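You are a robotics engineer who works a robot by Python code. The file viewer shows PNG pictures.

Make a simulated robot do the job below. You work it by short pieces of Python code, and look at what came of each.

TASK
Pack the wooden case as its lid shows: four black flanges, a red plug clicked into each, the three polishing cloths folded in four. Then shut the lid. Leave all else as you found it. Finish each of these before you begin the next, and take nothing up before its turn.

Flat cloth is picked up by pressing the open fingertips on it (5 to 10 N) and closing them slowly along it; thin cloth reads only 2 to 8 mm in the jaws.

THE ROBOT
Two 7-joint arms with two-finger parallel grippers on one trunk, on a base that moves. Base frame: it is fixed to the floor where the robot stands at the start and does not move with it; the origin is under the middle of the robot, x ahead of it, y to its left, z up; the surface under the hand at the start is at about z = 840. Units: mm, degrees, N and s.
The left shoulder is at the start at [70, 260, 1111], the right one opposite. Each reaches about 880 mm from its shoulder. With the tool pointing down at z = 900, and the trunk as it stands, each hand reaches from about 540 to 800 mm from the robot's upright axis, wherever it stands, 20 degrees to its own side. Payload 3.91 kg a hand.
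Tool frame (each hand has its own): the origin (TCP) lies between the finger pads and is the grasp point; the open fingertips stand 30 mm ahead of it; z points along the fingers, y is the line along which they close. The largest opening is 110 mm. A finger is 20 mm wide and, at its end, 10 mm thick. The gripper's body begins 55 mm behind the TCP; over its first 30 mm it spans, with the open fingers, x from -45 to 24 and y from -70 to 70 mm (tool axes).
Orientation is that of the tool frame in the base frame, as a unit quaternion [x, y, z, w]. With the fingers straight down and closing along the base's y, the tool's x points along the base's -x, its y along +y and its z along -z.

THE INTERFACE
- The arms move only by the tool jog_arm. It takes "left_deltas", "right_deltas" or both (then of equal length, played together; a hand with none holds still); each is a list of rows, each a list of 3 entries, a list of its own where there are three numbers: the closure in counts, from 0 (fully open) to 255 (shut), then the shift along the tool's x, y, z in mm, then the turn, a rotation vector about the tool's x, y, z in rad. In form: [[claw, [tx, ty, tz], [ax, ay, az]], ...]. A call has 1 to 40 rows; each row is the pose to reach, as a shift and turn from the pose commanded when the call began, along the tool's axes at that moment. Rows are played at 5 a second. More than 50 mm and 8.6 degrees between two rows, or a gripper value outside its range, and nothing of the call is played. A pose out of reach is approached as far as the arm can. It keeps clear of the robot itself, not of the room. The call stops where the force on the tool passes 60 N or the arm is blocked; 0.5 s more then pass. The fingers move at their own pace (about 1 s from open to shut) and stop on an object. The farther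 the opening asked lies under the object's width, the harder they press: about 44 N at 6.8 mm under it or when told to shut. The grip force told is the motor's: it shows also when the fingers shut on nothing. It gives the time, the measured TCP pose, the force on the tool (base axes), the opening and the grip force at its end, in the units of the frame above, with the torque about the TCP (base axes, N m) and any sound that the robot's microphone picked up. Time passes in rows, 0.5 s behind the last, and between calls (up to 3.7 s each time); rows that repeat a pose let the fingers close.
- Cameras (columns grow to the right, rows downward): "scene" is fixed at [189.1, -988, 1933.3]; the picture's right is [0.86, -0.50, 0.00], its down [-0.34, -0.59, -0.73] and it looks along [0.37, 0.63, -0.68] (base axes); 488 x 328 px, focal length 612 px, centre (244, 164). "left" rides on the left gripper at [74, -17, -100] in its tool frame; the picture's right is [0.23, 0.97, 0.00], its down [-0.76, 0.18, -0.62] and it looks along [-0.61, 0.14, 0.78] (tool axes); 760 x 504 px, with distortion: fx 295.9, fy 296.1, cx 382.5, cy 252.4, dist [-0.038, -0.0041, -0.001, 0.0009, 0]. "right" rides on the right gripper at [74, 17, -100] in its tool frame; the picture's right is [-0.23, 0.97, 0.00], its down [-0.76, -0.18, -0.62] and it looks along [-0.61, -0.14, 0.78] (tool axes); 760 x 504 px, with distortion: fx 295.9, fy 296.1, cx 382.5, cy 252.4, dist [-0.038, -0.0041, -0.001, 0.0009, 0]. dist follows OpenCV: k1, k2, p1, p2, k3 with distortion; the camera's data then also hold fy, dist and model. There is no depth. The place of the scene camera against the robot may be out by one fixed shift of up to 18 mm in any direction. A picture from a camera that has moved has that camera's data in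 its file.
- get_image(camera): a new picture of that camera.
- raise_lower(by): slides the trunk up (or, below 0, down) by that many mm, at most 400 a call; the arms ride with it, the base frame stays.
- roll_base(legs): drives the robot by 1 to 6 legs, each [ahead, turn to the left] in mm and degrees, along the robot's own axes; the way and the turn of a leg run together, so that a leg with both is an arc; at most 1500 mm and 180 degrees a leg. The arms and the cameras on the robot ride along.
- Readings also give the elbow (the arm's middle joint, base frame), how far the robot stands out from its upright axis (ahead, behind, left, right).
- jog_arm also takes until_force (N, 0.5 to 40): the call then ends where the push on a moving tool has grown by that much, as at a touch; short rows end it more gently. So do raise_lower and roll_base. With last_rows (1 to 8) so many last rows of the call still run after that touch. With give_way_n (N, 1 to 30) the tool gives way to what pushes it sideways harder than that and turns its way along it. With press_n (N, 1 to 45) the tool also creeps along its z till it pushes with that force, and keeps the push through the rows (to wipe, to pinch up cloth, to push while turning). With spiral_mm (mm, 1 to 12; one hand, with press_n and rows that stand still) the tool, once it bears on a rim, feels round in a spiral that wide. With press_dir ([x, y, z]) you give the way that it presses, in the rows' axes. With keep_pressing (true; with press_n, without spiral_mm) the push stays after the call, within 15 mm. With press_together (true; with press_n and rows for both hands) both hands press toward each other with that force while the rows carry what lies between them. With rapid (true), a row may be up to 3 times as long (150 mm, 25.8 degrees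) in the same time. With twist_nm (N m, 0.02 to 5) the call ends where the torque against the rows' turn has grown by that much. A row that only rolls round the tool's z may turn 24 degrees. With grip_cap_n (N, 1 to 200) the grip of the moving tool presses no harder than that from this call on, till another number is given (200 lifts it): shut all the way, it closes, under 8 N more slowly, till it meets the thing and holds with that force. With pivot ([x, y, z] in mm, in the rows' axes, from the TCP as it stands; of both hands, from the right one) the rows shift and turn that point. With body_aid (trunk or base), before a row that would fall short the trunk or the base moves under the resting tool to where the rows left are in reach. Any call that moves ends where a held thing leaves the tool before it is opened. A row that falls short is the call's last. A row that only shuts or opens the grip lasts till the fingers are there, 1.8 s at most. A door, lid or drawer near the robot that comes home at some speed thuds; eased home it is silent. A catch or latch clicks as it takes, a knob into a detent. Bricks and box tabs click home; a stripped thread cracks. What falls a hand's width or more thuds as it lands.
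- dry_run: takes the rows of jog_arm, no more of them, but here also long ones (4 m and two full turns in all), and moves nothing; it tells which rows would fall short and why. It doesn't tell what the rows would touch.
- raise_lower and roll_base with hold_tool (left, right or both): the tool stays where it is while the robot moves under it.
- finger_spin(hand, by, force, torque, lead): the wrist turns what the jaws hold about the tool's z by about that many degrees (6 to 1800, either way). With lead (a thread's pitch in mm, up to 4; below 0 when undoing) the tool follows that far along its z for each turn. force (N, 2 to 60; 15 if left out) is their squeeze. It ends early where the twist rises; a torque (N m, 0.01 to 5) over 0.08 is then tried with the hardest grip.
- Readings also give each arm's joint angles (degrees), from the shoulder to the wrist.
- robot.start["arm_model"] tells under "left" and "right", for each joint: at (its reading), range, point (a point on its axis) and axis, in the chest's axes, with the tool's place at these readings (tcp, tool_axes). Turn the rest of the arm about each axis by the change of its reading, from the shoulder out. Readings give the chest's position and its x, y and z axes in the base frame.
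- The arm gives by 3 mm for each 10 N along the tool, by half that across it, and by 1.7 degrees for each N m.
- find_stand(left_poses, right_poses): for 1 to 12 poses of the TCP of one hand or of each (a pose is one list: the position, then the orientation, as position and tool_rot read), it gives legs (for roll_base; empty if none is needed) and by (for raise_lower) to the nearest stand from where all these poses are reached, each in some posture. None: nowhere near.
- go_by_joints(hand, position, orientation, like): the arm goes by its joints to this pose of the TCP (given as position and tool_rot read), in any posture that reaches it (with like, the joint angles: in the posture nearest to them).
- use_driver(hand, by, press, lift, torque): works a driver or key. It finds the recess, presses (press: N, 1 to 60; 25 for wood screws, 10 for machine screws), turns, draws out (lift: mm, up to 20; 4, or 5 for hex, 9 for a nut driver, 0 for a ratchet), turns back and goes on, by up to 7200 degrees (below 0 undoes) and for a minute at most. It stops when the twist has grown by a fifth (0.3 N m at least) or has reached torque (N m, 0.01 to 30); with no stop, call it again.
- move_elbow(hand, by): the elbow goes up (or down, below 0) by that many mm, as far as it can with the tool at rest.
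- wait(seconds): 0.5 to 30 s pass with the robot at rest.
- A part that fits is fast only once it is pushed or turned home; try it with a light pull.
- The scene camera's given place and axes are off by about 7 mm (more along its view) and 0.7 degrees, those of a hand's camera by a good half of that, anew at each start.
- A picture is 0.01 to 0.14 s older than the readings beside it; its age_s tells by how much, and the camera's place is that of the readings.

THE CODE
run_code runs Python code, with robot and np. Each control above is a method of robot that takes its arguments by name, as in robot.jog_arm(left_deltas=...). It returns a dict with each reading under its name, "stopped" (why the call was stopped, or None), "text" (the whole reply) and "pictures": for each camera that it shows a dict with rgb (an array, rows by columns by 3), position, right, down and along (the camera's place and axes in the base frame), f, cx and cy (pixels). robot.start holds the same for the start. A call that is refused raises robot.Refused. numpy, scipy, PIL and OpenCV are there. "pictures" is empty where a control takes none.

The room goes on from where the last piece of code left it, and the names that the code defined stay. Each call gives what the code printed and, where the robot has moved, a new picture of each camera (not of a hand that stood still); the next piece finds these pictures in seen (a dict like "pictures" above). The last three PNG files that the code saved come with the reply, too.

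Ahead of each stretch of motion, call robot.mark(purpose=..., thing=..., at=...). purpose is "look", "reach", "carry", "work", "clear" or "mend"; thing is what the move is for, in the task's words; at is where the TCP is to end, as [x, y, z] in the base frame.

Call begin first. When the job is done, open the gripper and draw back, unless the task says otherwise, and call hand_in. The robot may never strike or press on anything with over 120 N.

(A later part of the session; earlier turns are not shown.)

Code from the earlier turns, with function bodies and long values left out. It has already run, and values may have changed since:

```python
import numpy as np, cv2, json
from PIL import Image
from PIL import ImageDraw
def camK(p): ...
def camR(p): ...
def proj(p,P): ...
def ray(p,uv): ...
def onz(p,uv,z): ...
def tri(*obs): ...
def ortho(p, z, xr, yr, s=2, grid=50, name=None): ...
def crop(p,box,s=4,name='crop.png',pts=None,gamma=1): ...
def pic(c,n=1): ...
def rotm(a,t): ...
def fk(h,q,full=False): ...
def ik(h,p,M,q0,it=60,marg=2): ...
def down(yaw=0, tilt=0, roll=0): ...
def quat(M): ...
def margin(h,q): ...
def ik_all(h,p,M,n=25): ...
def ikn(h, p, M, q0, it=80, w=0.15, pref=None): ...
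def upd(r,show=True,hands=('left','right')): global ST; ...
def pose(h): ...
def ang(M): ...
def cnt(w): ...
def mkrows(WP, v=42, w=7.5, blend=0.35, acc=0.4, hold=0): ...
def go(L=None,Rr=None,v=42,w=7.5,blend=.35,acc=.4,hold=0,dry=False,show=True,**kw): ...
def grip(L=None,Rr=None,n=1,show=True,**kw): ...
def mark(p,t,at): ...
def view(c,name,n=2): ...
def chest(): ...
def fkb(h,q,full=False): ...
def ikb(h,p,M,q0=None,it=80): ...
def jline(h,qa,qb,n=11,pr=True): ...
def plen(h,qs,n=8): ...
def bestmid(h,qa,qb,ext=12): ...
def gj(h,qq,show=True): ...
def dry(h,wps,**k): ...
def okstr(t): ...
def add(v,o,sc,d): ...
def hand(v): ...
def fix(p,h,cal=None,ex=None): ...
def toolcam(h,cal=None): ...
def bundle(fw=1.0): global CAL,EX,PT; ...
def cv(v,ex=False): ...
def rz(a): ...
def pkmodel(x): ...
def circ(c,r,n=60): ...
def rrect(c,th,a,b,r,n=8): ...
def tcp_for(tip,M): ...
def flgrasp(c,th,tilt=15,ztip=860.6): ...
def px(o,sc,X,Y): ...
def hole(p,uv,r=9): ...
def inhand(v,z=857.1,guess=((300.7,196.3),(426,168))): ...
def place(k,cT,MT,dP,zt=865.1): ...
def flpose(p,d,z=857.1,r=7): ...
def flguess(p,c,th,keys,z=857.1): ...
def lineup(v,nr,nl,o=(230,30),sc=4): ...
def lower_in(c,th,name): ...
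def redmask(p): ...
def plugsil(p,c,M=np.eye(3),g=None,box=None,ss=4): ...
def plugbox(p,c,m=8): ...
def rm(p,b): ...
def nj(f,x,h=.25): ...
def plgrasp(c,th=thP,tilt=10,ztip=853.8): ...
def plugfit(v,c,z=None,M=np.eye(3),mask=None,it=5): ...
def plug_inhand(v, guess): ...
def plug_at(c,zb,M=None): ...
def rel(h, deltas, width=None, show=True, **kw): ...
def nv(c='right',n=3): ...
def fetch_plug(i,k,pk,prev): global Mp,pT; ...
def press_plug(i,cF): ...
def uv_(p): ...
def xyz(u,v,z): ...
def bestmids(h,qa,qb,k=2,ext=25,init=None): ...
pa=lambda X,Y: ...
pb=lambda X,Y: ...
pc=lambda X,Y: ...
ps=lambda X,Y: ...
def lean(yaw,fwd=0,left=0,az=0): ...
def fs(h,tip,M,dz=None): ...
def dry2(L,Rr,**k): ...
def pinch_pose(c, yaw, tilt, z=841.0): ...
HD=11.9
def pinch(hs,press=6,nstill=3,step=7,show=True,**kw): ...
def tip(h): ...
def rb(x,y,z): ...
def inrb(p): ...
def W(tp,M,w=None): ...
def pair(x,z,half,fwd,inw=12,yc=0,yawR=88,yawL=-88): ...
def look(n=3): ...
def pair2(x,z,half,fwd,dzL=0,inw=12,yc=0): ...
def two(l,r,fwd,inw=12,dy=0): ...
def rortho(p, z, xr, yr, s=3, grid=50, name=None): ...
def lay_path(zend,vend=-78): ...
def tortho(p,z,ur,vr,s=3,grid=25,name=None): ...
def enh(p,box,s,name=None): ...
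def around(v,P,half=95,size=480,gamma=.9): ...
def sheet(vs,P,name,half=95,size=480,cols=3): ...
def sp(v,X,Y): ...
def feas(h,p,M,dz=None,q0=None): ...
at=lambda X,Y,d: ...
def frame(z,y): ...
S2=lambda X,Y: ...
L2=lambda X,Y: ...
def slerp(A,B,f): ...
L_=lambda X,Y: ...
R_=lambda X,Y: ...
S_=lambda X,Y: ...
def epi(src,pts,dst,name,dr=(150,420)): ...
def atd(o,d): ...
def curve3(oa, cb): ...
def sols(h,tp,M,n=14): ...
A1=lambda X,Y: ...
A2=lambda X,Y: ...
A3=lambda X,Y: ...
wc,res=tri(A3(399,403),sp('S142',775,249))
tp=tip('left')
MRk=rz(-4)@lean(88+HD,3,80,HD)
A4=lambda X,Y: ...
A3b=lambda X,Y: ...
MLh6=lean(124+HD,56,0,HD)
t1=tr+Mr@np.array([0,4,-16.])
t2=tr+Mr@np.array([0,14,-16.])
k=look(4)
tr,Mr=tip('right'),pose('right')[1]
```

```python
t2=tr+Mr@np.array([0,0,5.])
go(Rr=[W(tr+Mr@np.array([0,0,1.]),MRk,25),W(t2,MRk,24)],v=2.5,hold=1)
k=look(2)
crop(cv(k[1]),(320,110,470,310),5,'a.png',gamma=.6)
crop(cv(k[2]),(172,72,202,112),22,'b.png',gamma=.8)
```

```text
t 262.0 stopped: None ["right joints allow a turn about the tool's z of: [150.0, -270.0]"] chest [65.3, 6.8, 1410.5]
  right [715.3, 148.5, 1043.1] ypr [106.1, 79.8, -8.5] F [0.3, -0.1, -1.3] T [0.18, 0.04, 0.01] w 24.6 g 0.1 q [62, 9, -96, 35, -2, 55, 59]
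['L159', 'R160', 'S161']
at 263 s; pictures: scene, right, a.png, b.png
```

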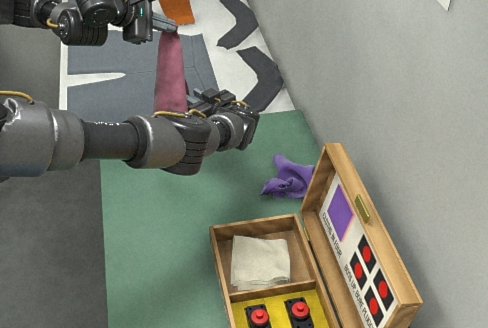

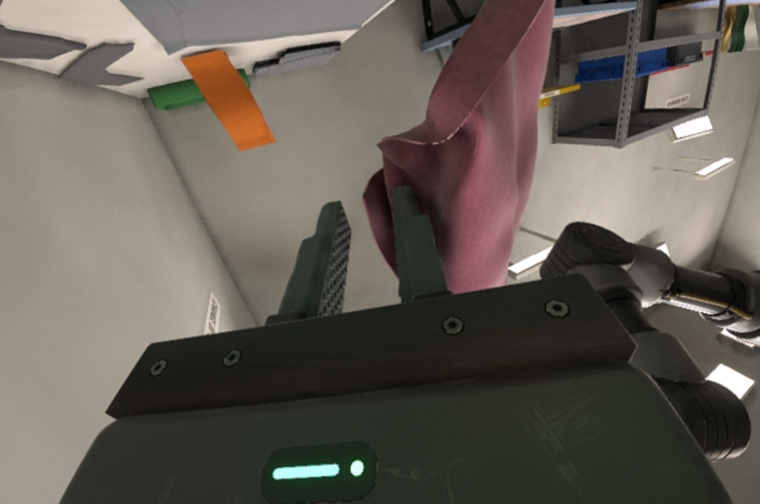

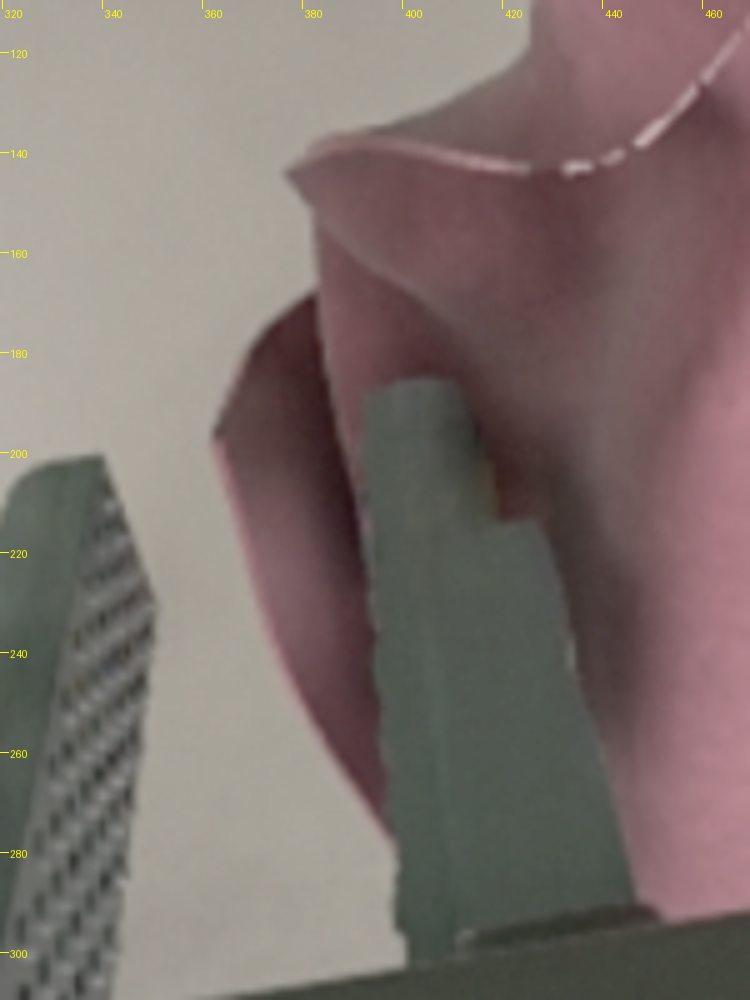

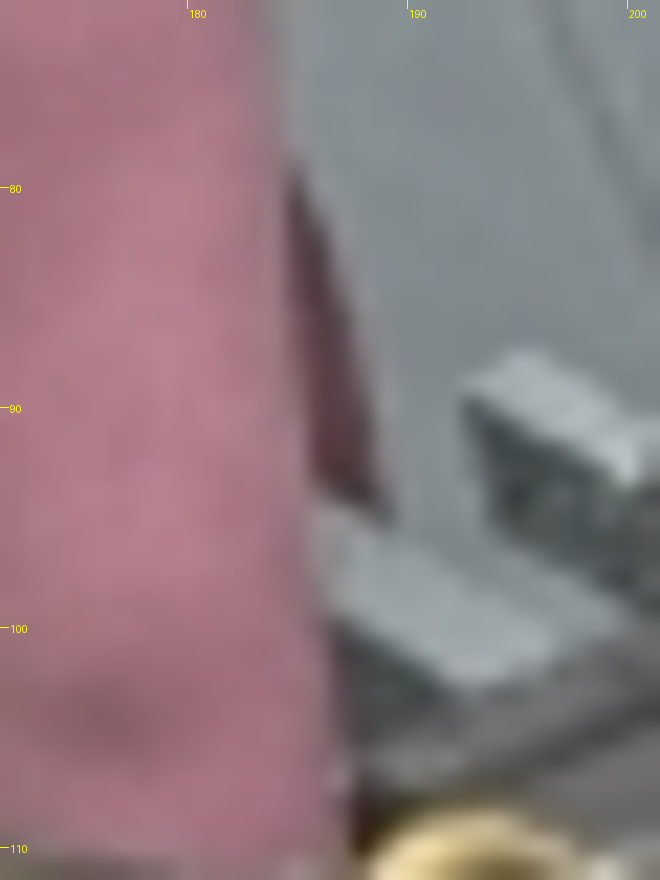

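```python
tr,Mr=tip('right'),pose('right')[1]
rel('right',[Mr@np.array([0,-2,13.]),Mr@np.array([0,-4,25.])])
k=look(2)
crop(cv(k[1]),(320,110,470,310),5,'a.png',gamma=.6)
crop(cv(k[2]),(172,72,202,112),22,'b.png',gamma=.8)
```

```text
t 263.5 stopped: None ["right joints allow a turn about the tool's z of: [130.0, -250.0]"] chest [65.2, 6.7, 1410.5]
  right [716.0, 173.8, 1039.6] ypr [106.5, 79.8, -8.9] F [0.2, 0.1, -1.5] T [0.19, 0.02, 0.0] w 24.6 g 0.1 q [62, 3, -96, 26, -2, 59, 59]
['L162', 'R163', 'S164']
at 265 s; pictures: scene, right, a.png, b.png
```

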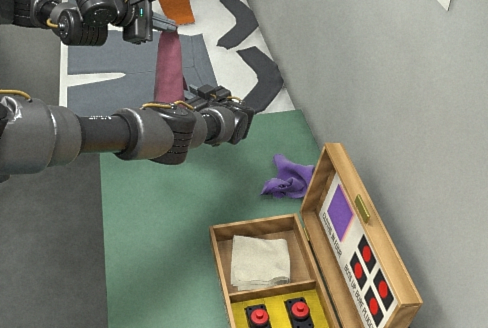

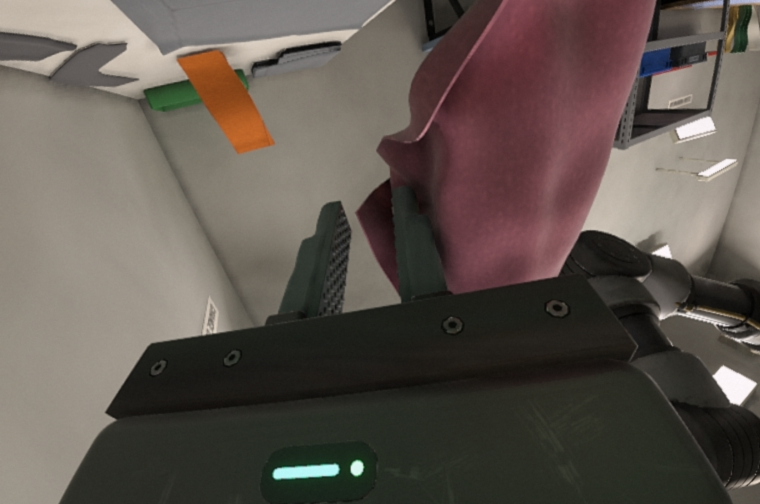

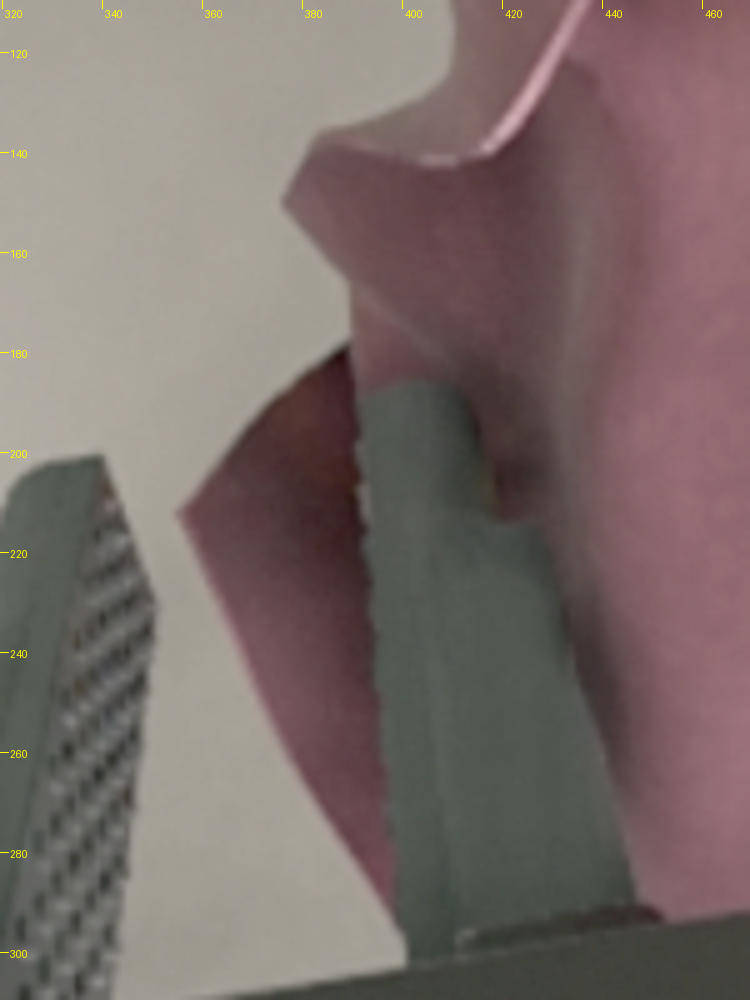

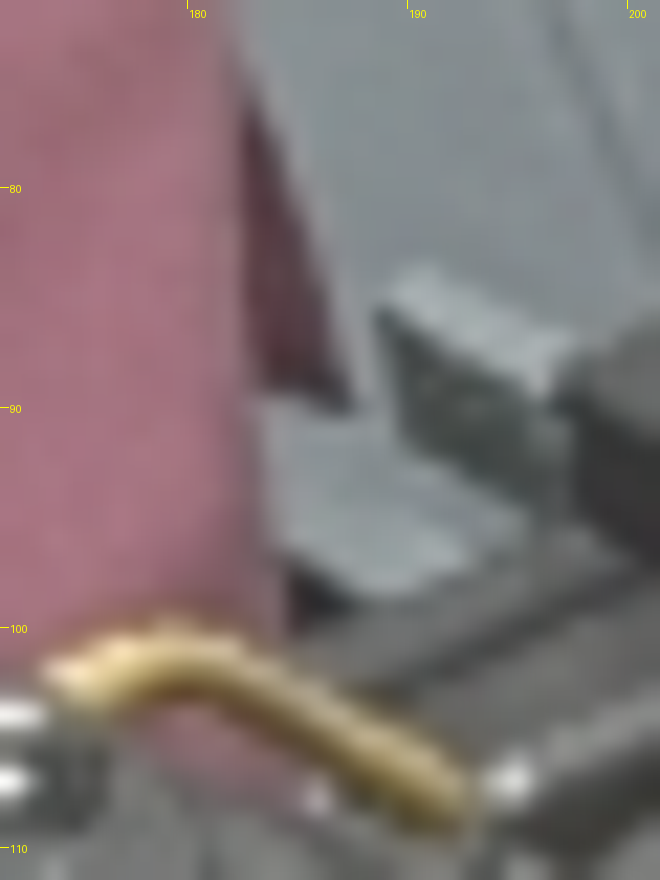

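```python
tr,Mr=tip('right'),pose('right')[1]
off=np.array([188.5,85.2])-proj(cv(k[2]),tr+Mr@np.array([-10,-12.3,0]));print(off)
X,res=tri((cv(k[1]),np.array([355,212.])),(cv(k[2]),np.array([187.6,90.2])-off));print((Mr.T@(X-tr)).round(1),res,inrb(X).round(1),np.linalg.norm(X-tp))
X2,r=curve3((cv(k[2]),np.array([183.2,89.2])-off),[(cv(k[1]),np.array(a,float)) for a in [(355,212),(372,192),(389,178)]]);print((Mr.T@(X2-tr)).round(1),r)
X2,r=curve3((cv(k[2]),np.array([185.3,81])-off),[(cv(k[1]),np.array(a,float)) for a in [(355,212),(375,255),(400,295)]]);print((Mr.T@(X2-tr)).round(1),r)
```

```text
[1.03 2.19]
[ 1.4 -6.6 -1.3] [0.4, 0.4] [ 680.1   56.4 1033.4] 216.19851231791444
[ 0.9 -1.2 11.8] 0.200000001
[-36.5   5.1 -21.2] 1e-09
at 265 s; pictures: none, as the robot has not moved
```

```python
rel('right',[Mr@np.array([-9,0,0.]),Mr@np.array([-17,0,0.]),Mr@np.array([-17,0,0.])])
k=look(2)
crop(cv(k[1]),(320,110,470,310),5,'a.png',gamma=.6)
crop(cv(k[2]),(172,68,202,108),22,'b.png',gamma=.8)
```

```text
t 265.6 stopped: None ["right joints allow a turn about the tool's z of: [140.0, -270.0]"] chest [65.3, 6.2, 1410.5]
  right [714.9, 176.5, 1056.0] ypr [106.1, 79.8, -8.5] F [0.5, 0.1, -1.7] T [0.21, 0.03, 0.06] w 24.6 g 0.0 q [63, 6, -95, 34, -3, 54, 59]
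['L165', 'R166', 'S167']
at 267 s; pictures: scene, right, a.png, b.png
```

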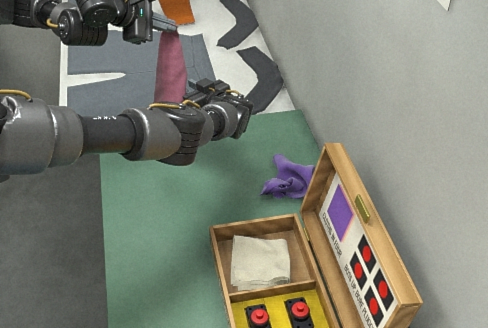

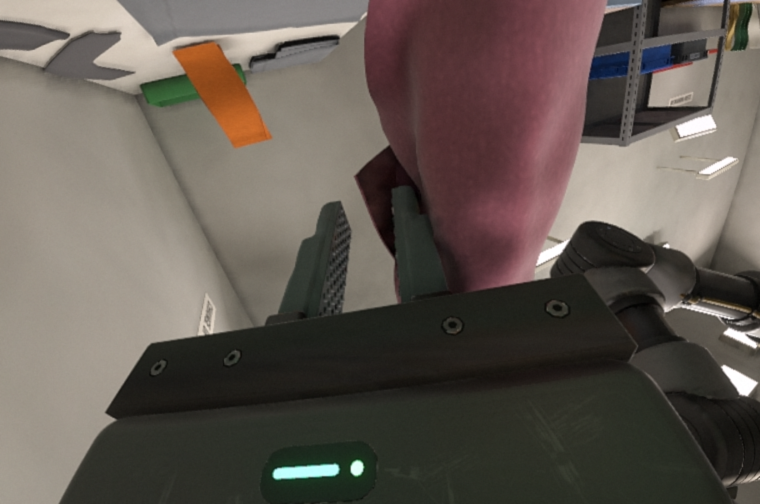

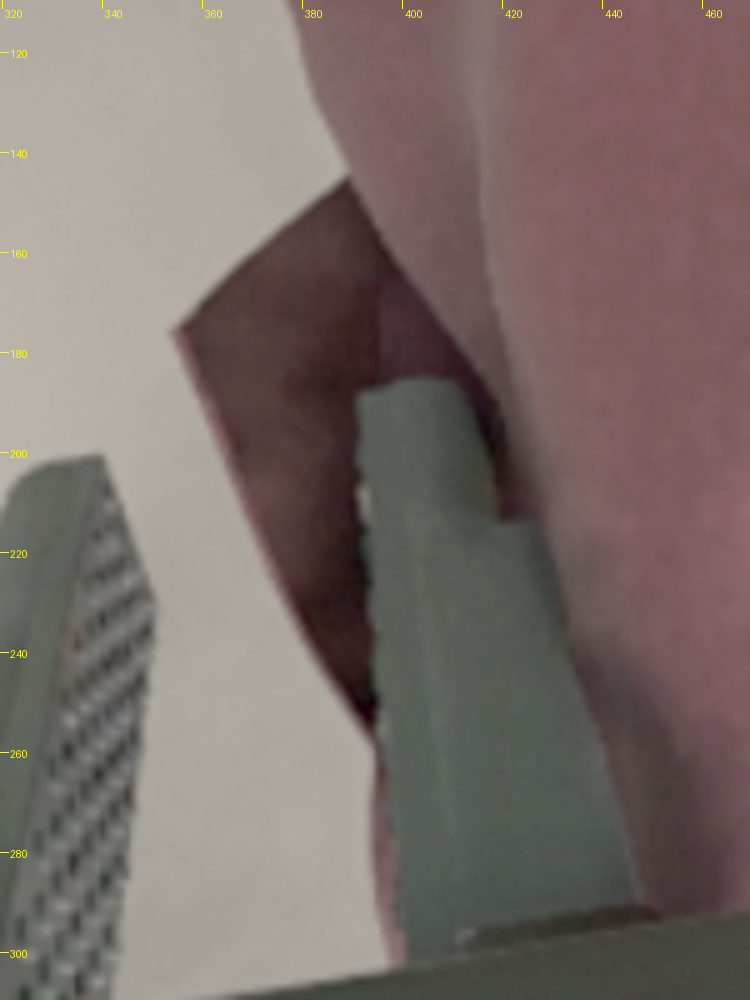

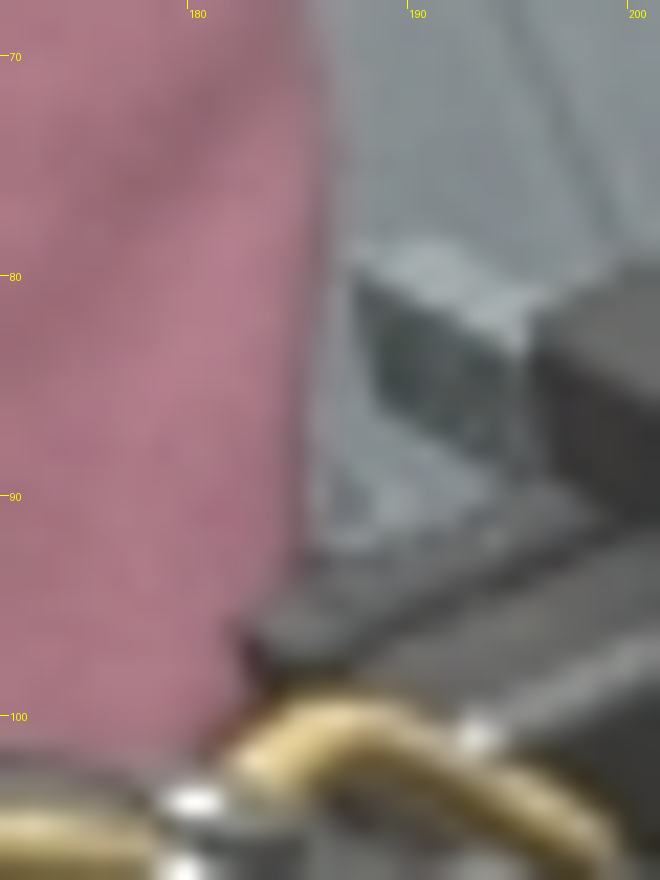

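```python
tr,Mr=tip('right'),pose('right')[1]
t3=tr+Mr@np.array([17,-4,-80.])
mark('mend','pink polishing cloth',tcp_for(t3,MRk))
go(Rr=[W(tr+Mr@np.array([17,0,-15.]),MRk,24),W(t3,MRk,24)],v=16,hold=2)
k=look(1)
crop(cv(k[1]),(300,20,580,310),3,'a.png',gamma=.6)
crop(cv(k[2]),(150,60,215,125),12,'b.png',gamma=.8)
crop(cv(k[0]),(400,150,600,330),4,'c.png',gamma=.8)
```

```text
t 269.4 stopped: None ["right joints allow a turn about the tool's z of: [150.0, -270.0]"] chest [65.4, 6.8, 1410.5]
  right [730.6, 96.2, 1053.3] ypr [101.1, 79.9, -3.9] F [0.5, -0.2, -1.4] T [0.19, 0.02, 0.05] w 24.6 g 0.1 q [63, 16, -94, 40, -4, 57, 58]
['L168', 'R169', 'S170']
at 272 s; pictures: scene, right, a.png, b.png, c.png
```

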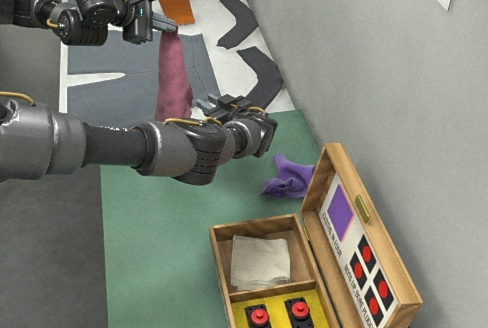

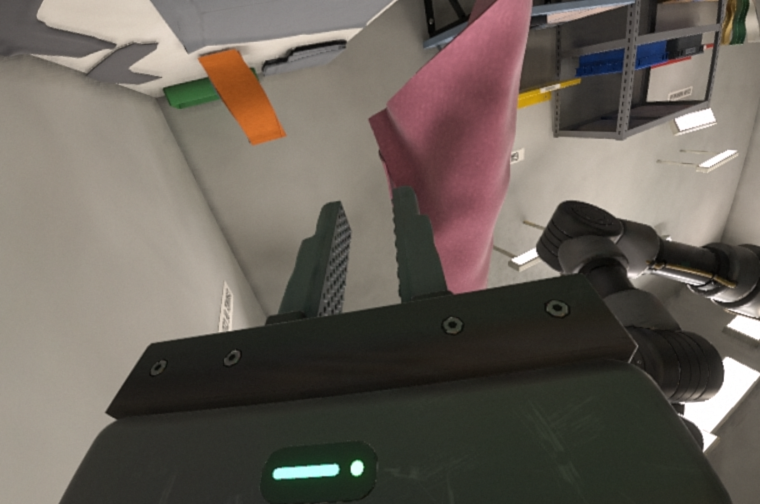

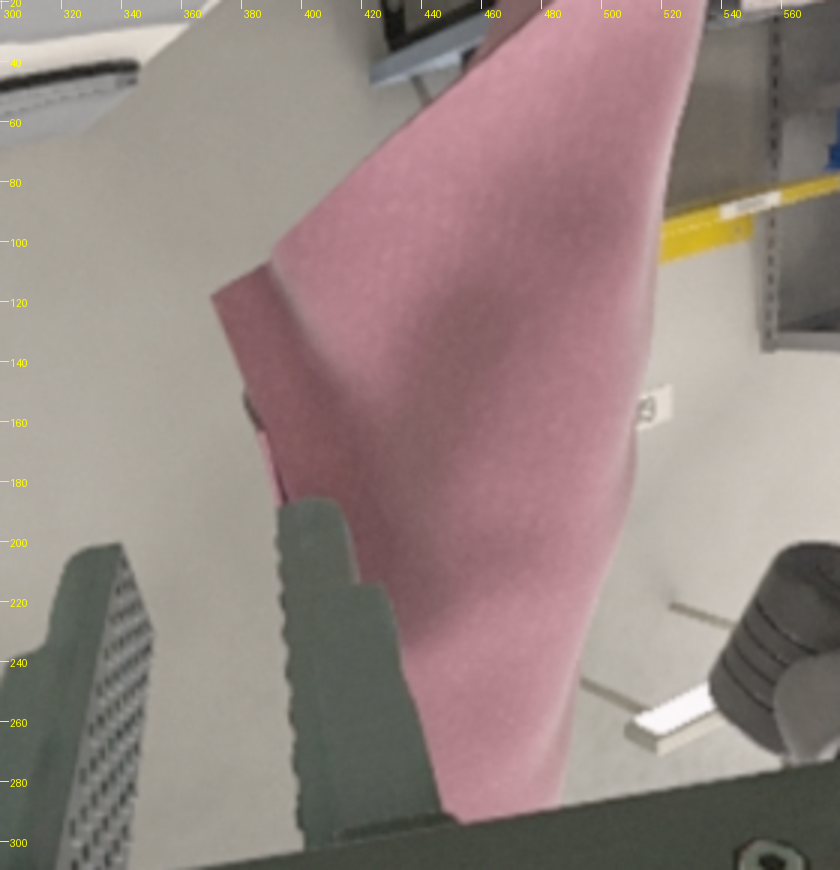

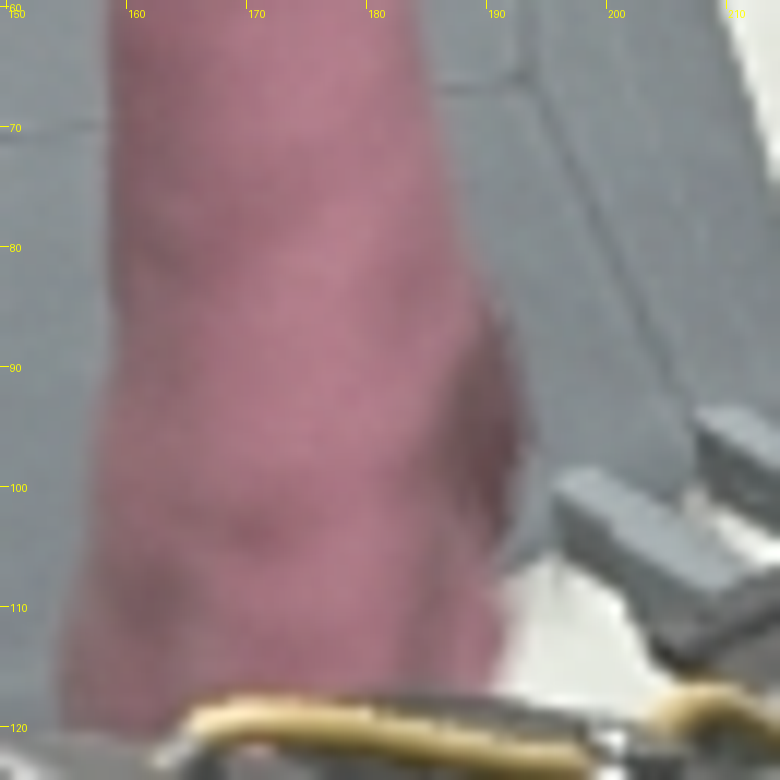

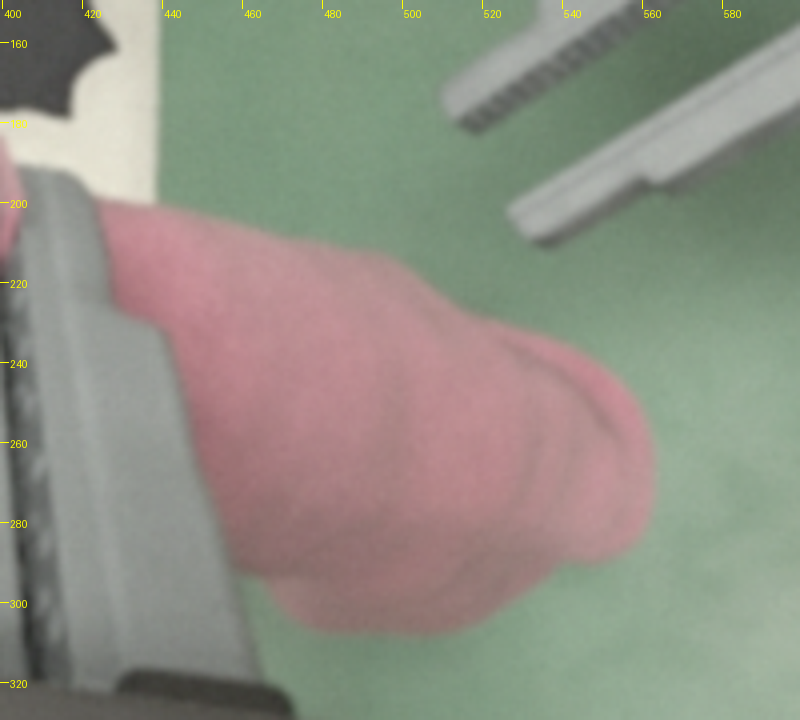

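```python
k=look(4);tp=tip('left');tr,Mr=tip('right'),pose('right')[1]
imS=crop(cv(k[2]),(175,75,210,125),16,None,gamma=.8);d_=ImageDraw.Draw(imS)
for uv,c in (([370,117.],'red'),([390,105.],'lime'),([386,163.],'cyan'),([381,150.],'yellow')):
  o=(cv(k[1]),np.array(uv));print(uv)
  for d in range(160,241,16):
    X=atd(o,d);q=proj(cv(k[2]),X)+off;print('  ',d,(Mr.T@(X-tr)).round(),inrb(X).round(),np.linalg.norm(X-tp).round(),q.round(1));a=(q-(175,75)+.5)*16;d_.ellipse([*(a-2),*(a+2)],fill=c);d_.text(tuple(a+3),str(d),fill=c)
imS.save('b.png');crop(cv(k[1]),(350,80,440,200),8,'a.png',gamma=.6)
```

```text
['L171', 'R172', 'S173']
[370, 117.0]
   160 [37. 10. 24.] [ 663.   -3. 1007.] 240.0 [197.6 111.4]
   176 [33.  9. 39.] [ 666.   13. 1008.] 238.0 [194.5 107.9]
   192 [30.  8. 55.] [ 668.   29. 1009.] 237.0 [191.5 104.4]
   208 [26.  7. 70.] [ 671.   44. 1010.] 236.0 [188.5 101. ]
   224 [23.  5. 86.] [ 674.   60. 1011.] 237.0 [185.5  97.6]
   240 [ 19.   4. 102.] [ 676.   76. 1012.] 239.0 [182.5  94.3]
[390, 105.0]
   160 [40. 21. 25.] [ 653.   -1. 1004.] 242.0 [194.  113.8]
   176 [37. 21. 41.] [ 654.   15. 1005.] 240.0 [190.6 110.5]
   192 [33. 21. 56.] [ 656.   31. 1005.] 239.0 [187.2 107.3]
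   208 [30. 21. 72.] [ 657.   46. 1006.] 239.0 [183.8 104.1]
   224 [26. 20. 88.] [ 659.   62. 1006.] 240.0 [180.5 100.9]
   240 [ 23.  20. 103.] [ 660.   78. 1007.] 242.0 [177.2  97.8]
[386, 163.0]
   160 [15. 13. 17.] [ 660.   -5. 1030.] 218.0 [196.7 105. ]
   176 [ 9. 12. 32.] [ 662.   10. 1033.] 213.0 [193.5 100.8]
   192 [ 3. 11. 47.] [ 664.   26. 1037.] 209.0 [190.3  96.7]
   208 [-3. 10. 62.] [ 667.   41. 1040.] 206.0 [187.1  92.7]
   224 [-9.  9. 77.] [ 669.   57. 1043.] 204.0 [184.   88.6]
   240 [-14.   8.  91.] [ 671.   72. 1046.] 204.0 [180.9  84.7]
[381, 150.0]
   160 [21. 12. 19.] [ 661.   -4. 1023.] 224.0 [197.  106.8]
   176 [16. 11. 35.] [ 663.   11. 1026.] 220.0 [193.8 102.8]
   192 [11. 10. 50.] [ 666.   27. 1029.] 217.0 [190.7  98.9]
   208 [ 6.  9. 65.] [ 668.   43. 1031.] 215.0 [187.5  95. ]
   224 [ 0.  8. 80.] [ 671.   58. 1034.] 214.0 [184.4  91.2]
   240 [-5.  7. 95.] [ 673.   74. 1036.] 215.0 [181.4  87.4]
at 272 s; pictures: b.png, a.png
```

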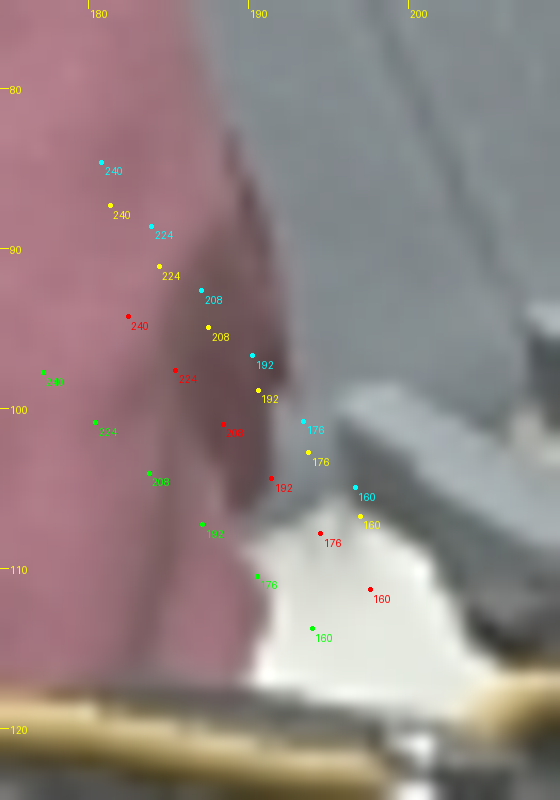

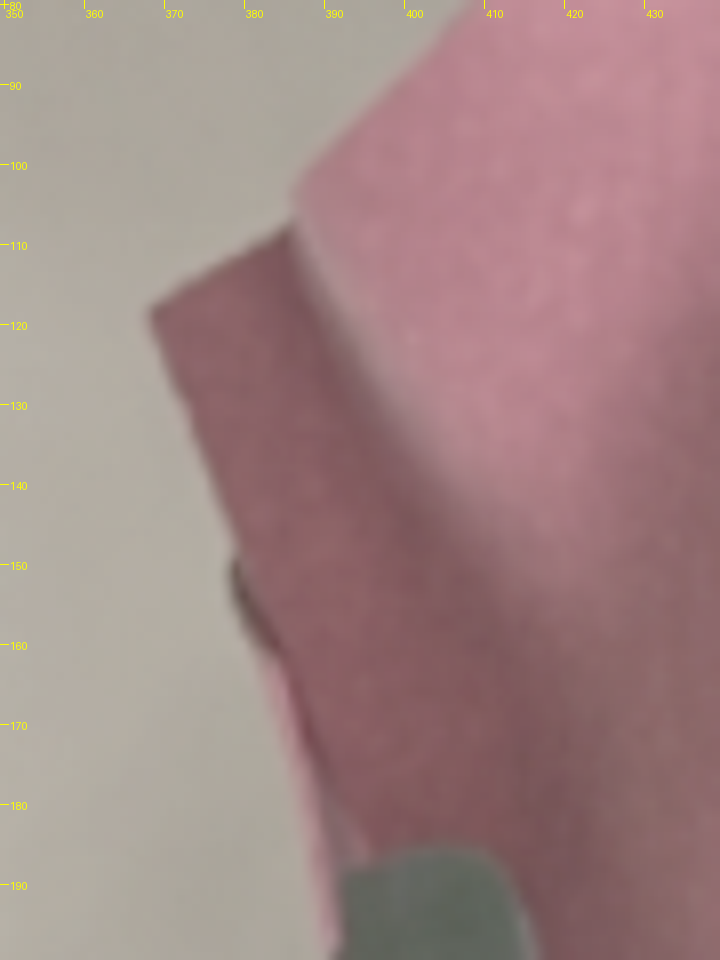

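```python
def hue_mask(rgb,kind):
    a=rgb.astype(float);r,g,b=a[...,0],a[...,1],a[...,2]
    if kind=='pink': return (r>g*1.18)&(r>b*1.02)&(b>g*.93)
    return (b>g*1.2)&(r>g*1.02)&(b>r*1.05)
def robot_mask(key):
    a=cv(key)['rgb'].astype(float);return None
def hull(keys,kind,xr,yr,zs,occl,name,s=3):
    ims=[]
    for z in zs:
        xs=np.arange(xr[1],xr[0],-1.);ys=np.arange(yr[1],yr[0],-1.);Xg,Yg=np.meshgrid(xs,ys,indexing='ij')
        c,A=chest();Pw=np.stack([Xg,Yg,np.full_like(Xg,z)],-1)@rz(np.degrees(np.arctan2(A[1,0],A[0,0]))).T+[c[0],c[1],0]
        acc=np.ones(Xg.shape,bool)
        for key in keys:
            p=cv(key);m=hue_mask(p['rgb'],kind).astype(np.uint8)
            for poly in occl.get(key[0],[]): cv2.fillPoly(m,[np.array(poly,np.int32)],1)
            uv=proj(p,Pw);H,Wd=m.shape;u=np.nan_to_num(uv[...,0],nan=-5).round().astype(int);v=np.nan_to_num(uv[...,1],nan=-5).round().astype(int)
            ins=(u>=0)&(u<Wd)&(v>=0)&(v<H);acc&=np.where(ins,m[v.clip(0,H-1),u.clip(0,Wd-1)]>0,True)
        im=Image.fromarray((acc*200).astype(np.uint8)).convert('RGB').resize((acc.shape[1]*s,acc.shape[0]*s),0);d=ImageDraw.Draw(im,'RGBA')
        for x in range(xr[0],xr[1]+1,20): d.line([(0,(xr[1]-x)*s),(im.width,(xr[1]-x)*s)],fill=(0,128,255,90));d.text((0,(xr[1]-x)*s),str(x),fill='yellow')
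        for y in range(yr[0],yr[1]+1,20): d.line([((yr[1]-y)*s,0),((yr[1]-y)*s,im.height)],fill=(0,128,255,90));d.text(((yr[1]-y)*s,0),str(y),fill='yellow')
        d.text((im.width/2,im.height-14),f'z={z}',fill='red');ims.append(im)
    o=Image.new('RGB',(3*(ims[0].width+8),-(-len(ims)//3)*(ims[0].height+8)),'white')
    for i,im in enumerate(ims): o.paste(im,(i%3*(im.width+8),i//3*(im.height+8)))
    o.save(name)
occ={'L':[[(370,185),(425,190),(445,232),(465,320),(760,350),(760,504),(0,504),(0,280),(350,305),(358,215)]],'R':[[(390,186),(412,185),(430,212),(450,292),(760,270),(760,504),(0,504),(0,340),(400,302)]],'S':[[(140,122),(165,118),(200,119),(230,119),(230,200),(140,200)]]}
hull(k,'pink',(560,700),(-60,100),[1040,1010,990,970,950,930],occ,'a.png')
Image.fromarray(cv(k[1])['rgb']).save('b.png')
```

```text
at 272 s; pictures: a.png, b.png
```

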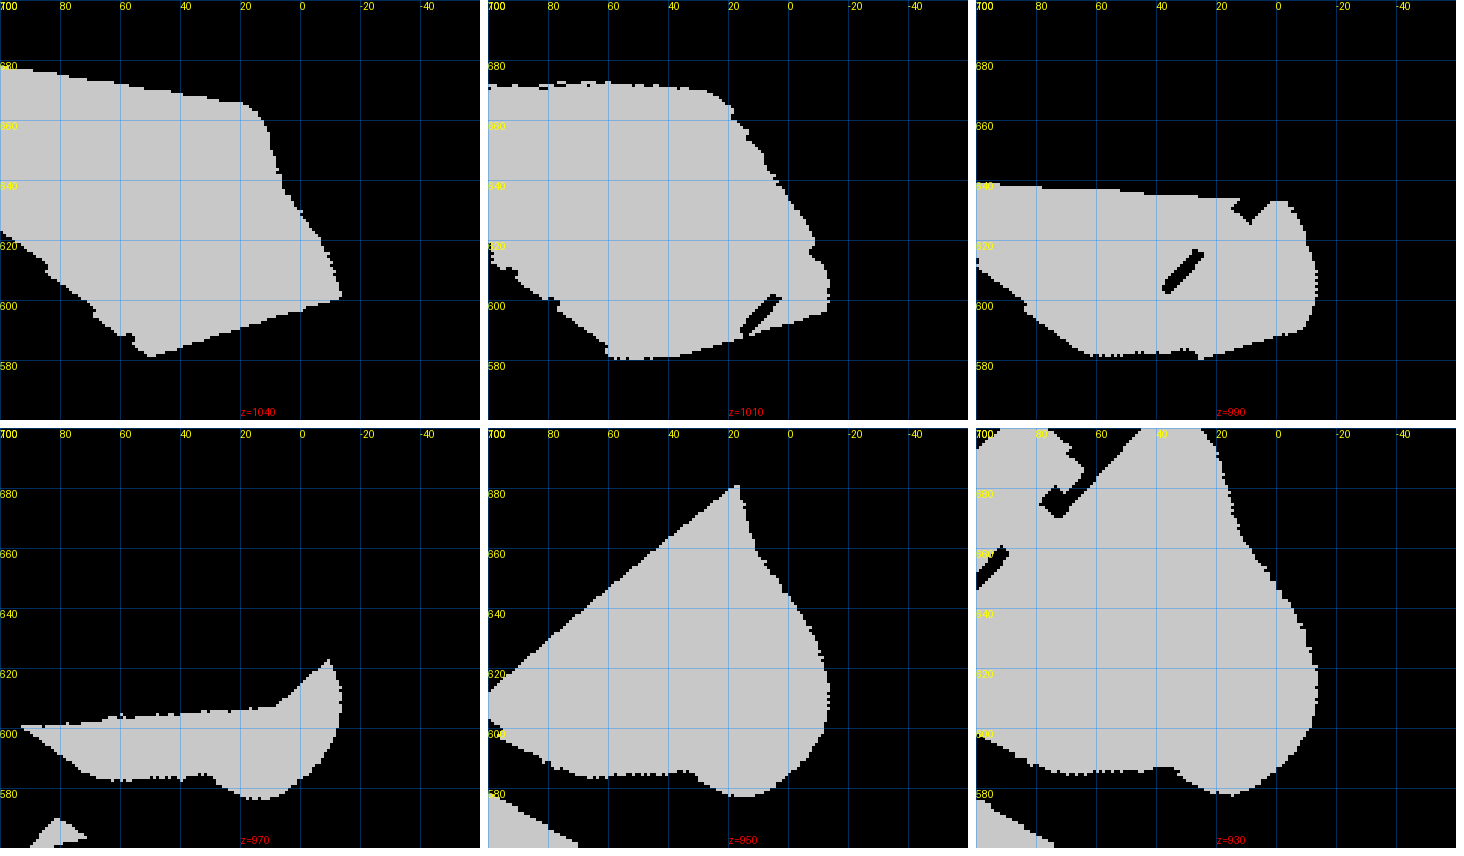

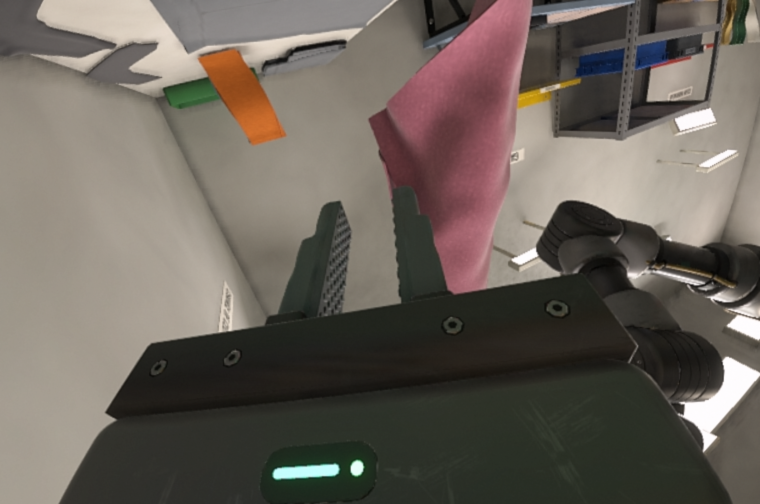

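```python
MLh7=lean(102+HD,56,0,HD)
mark('work','pink polishing cloth',tcp_for(tp,MLh7))
go(L=[W(tp,MLh7)],w=5,hold=2)
k=look(2)
crop(cv(k[1]),(300,0,580,310),3,'a.png',gamma=.6)
crop(cv(k[2]),(150,60,215,125),12,'b.png',gamma=.8)
crop(cv(k[0]),(400,130,640,310),4,'c.png',gamma=.8)
```

```text
t 273.9 stopped: None ["left joints allow a turn about the tool's z of: [140.0, -50.0]"] chest [65.4, 6.4, 1410.5]
  left [653.7, 164.0, 1259.6] ypr [108.6, -9.9, -55.3] F [-0.2, -0.3, 0.0] T [-0.05, 0.02, 0.07] w 1.9 g 44.1 q [65, 11, -78, 109, 47, -105, 133]
['L174', 'R175', 'S176']
at 275 s; pictures: scene, left, a.png, b.png, c.png
```

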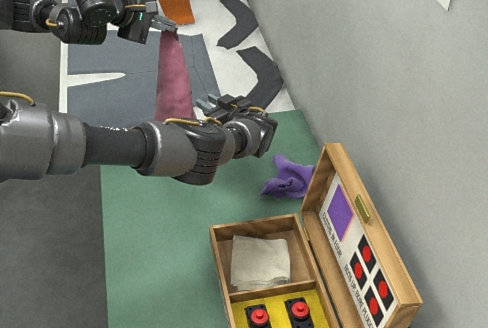

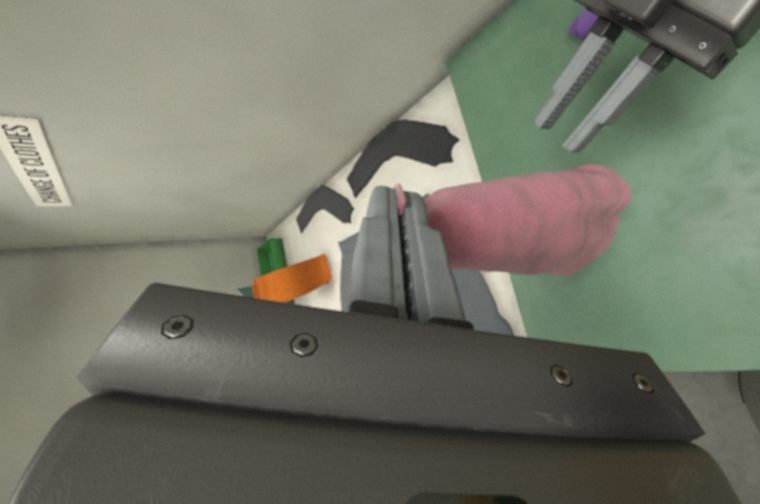

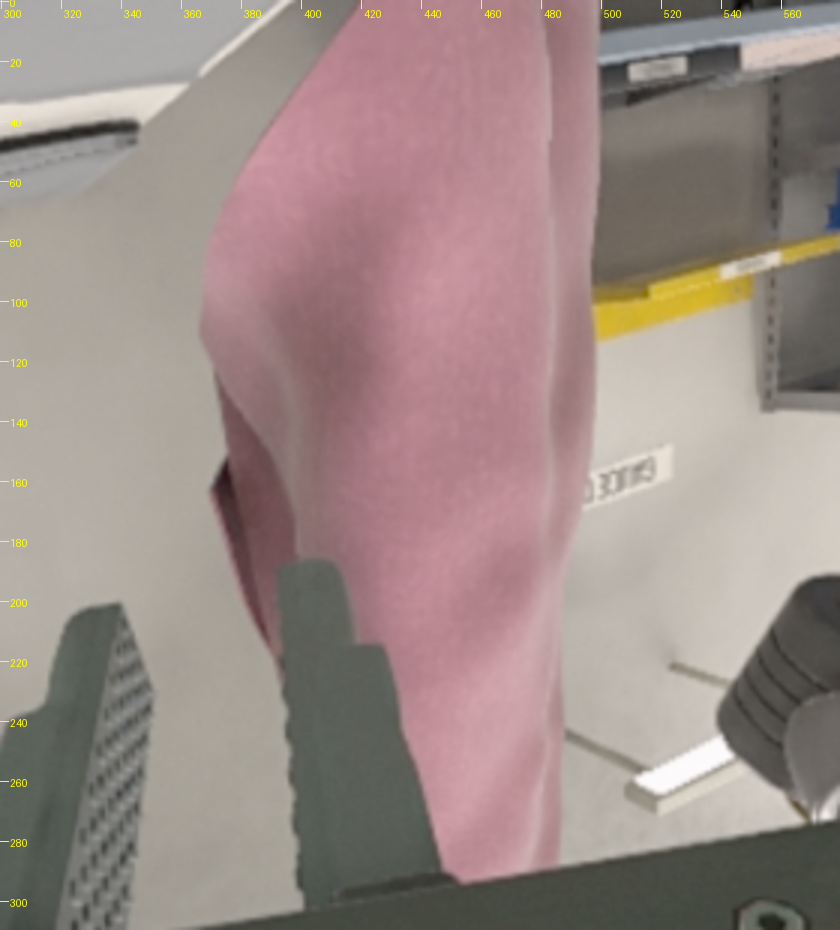

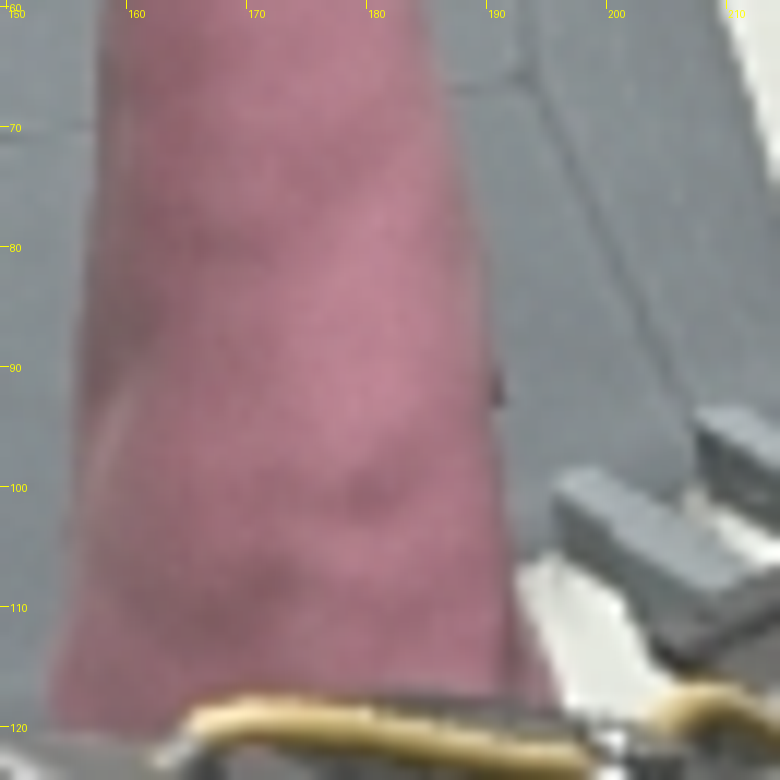

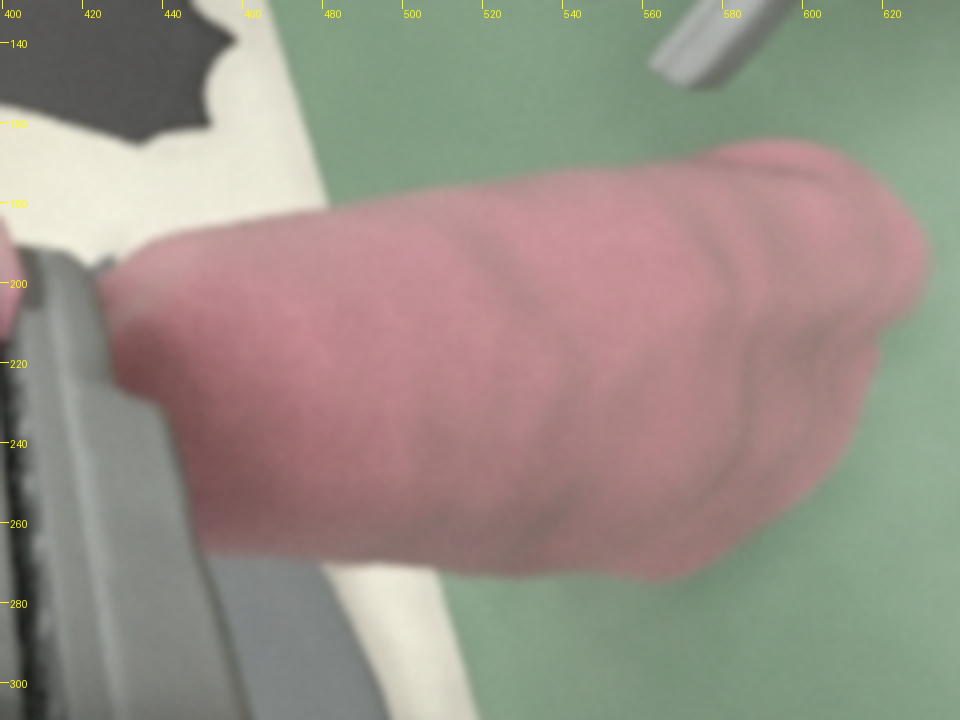

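```python
MLh8=lean(150+HD,55,0,HD);MRc4=down(HD+15,68)
Lw=[W(rb(660,25,1228),lean(126+HD,55,0,HD)),W(rb(690,15,1215),MLh8)];Rw=[W(rb(570,-85,1010),slerp(MRk,MRc4,.5),45),W(rb(535,-40,975),MRc4,70)]
s=dry2(Lw,Rw,v=34);print(s)
assert 'every row' in s
mark('reach','pink polishing cloth',Rw[-1][0])
go(L=Lw,Rr=Rw,v=34,acc=.35,hold=1)
k=look(2)
crop(cv(k[1]),(280,0,560,310),3,'a.png',gamma=.7)
enh(cv(k[2]),(165,50,235,165),8,'b.png')
```

```text
[13] every row is in reach
t 277.5 stopped: None ["left joints allow a turn about the tool's z of: [360.0, -30.0]", "right joints allow a turn about the tool's z of: [180.0, -210.0]"] chest [65.2, 6.6, 1411.3]
  left [713.2, 158.4, 1231.9] ypr [146.8, -45.1, -35.3] F [-0.3, -0.1, 0.0] T [0.04, 0.03, -0.02] w 1.9 g 43.4 q [57, 0, -67, 91, 63, -93, 154]
  right [572.3, 64.2, 985.4] ypr [26.9, 68.2, 0.1] F [0.2, 0.7, -2.2] T [0.09, -0.23, -0.08] w 69.7 g 0.0 q [26, 19, -86, 101, 58, -44, 21]
['L177', 'R178', 'S179']
at 280 s; pictures: scene, right, left, a.png, b.png
```

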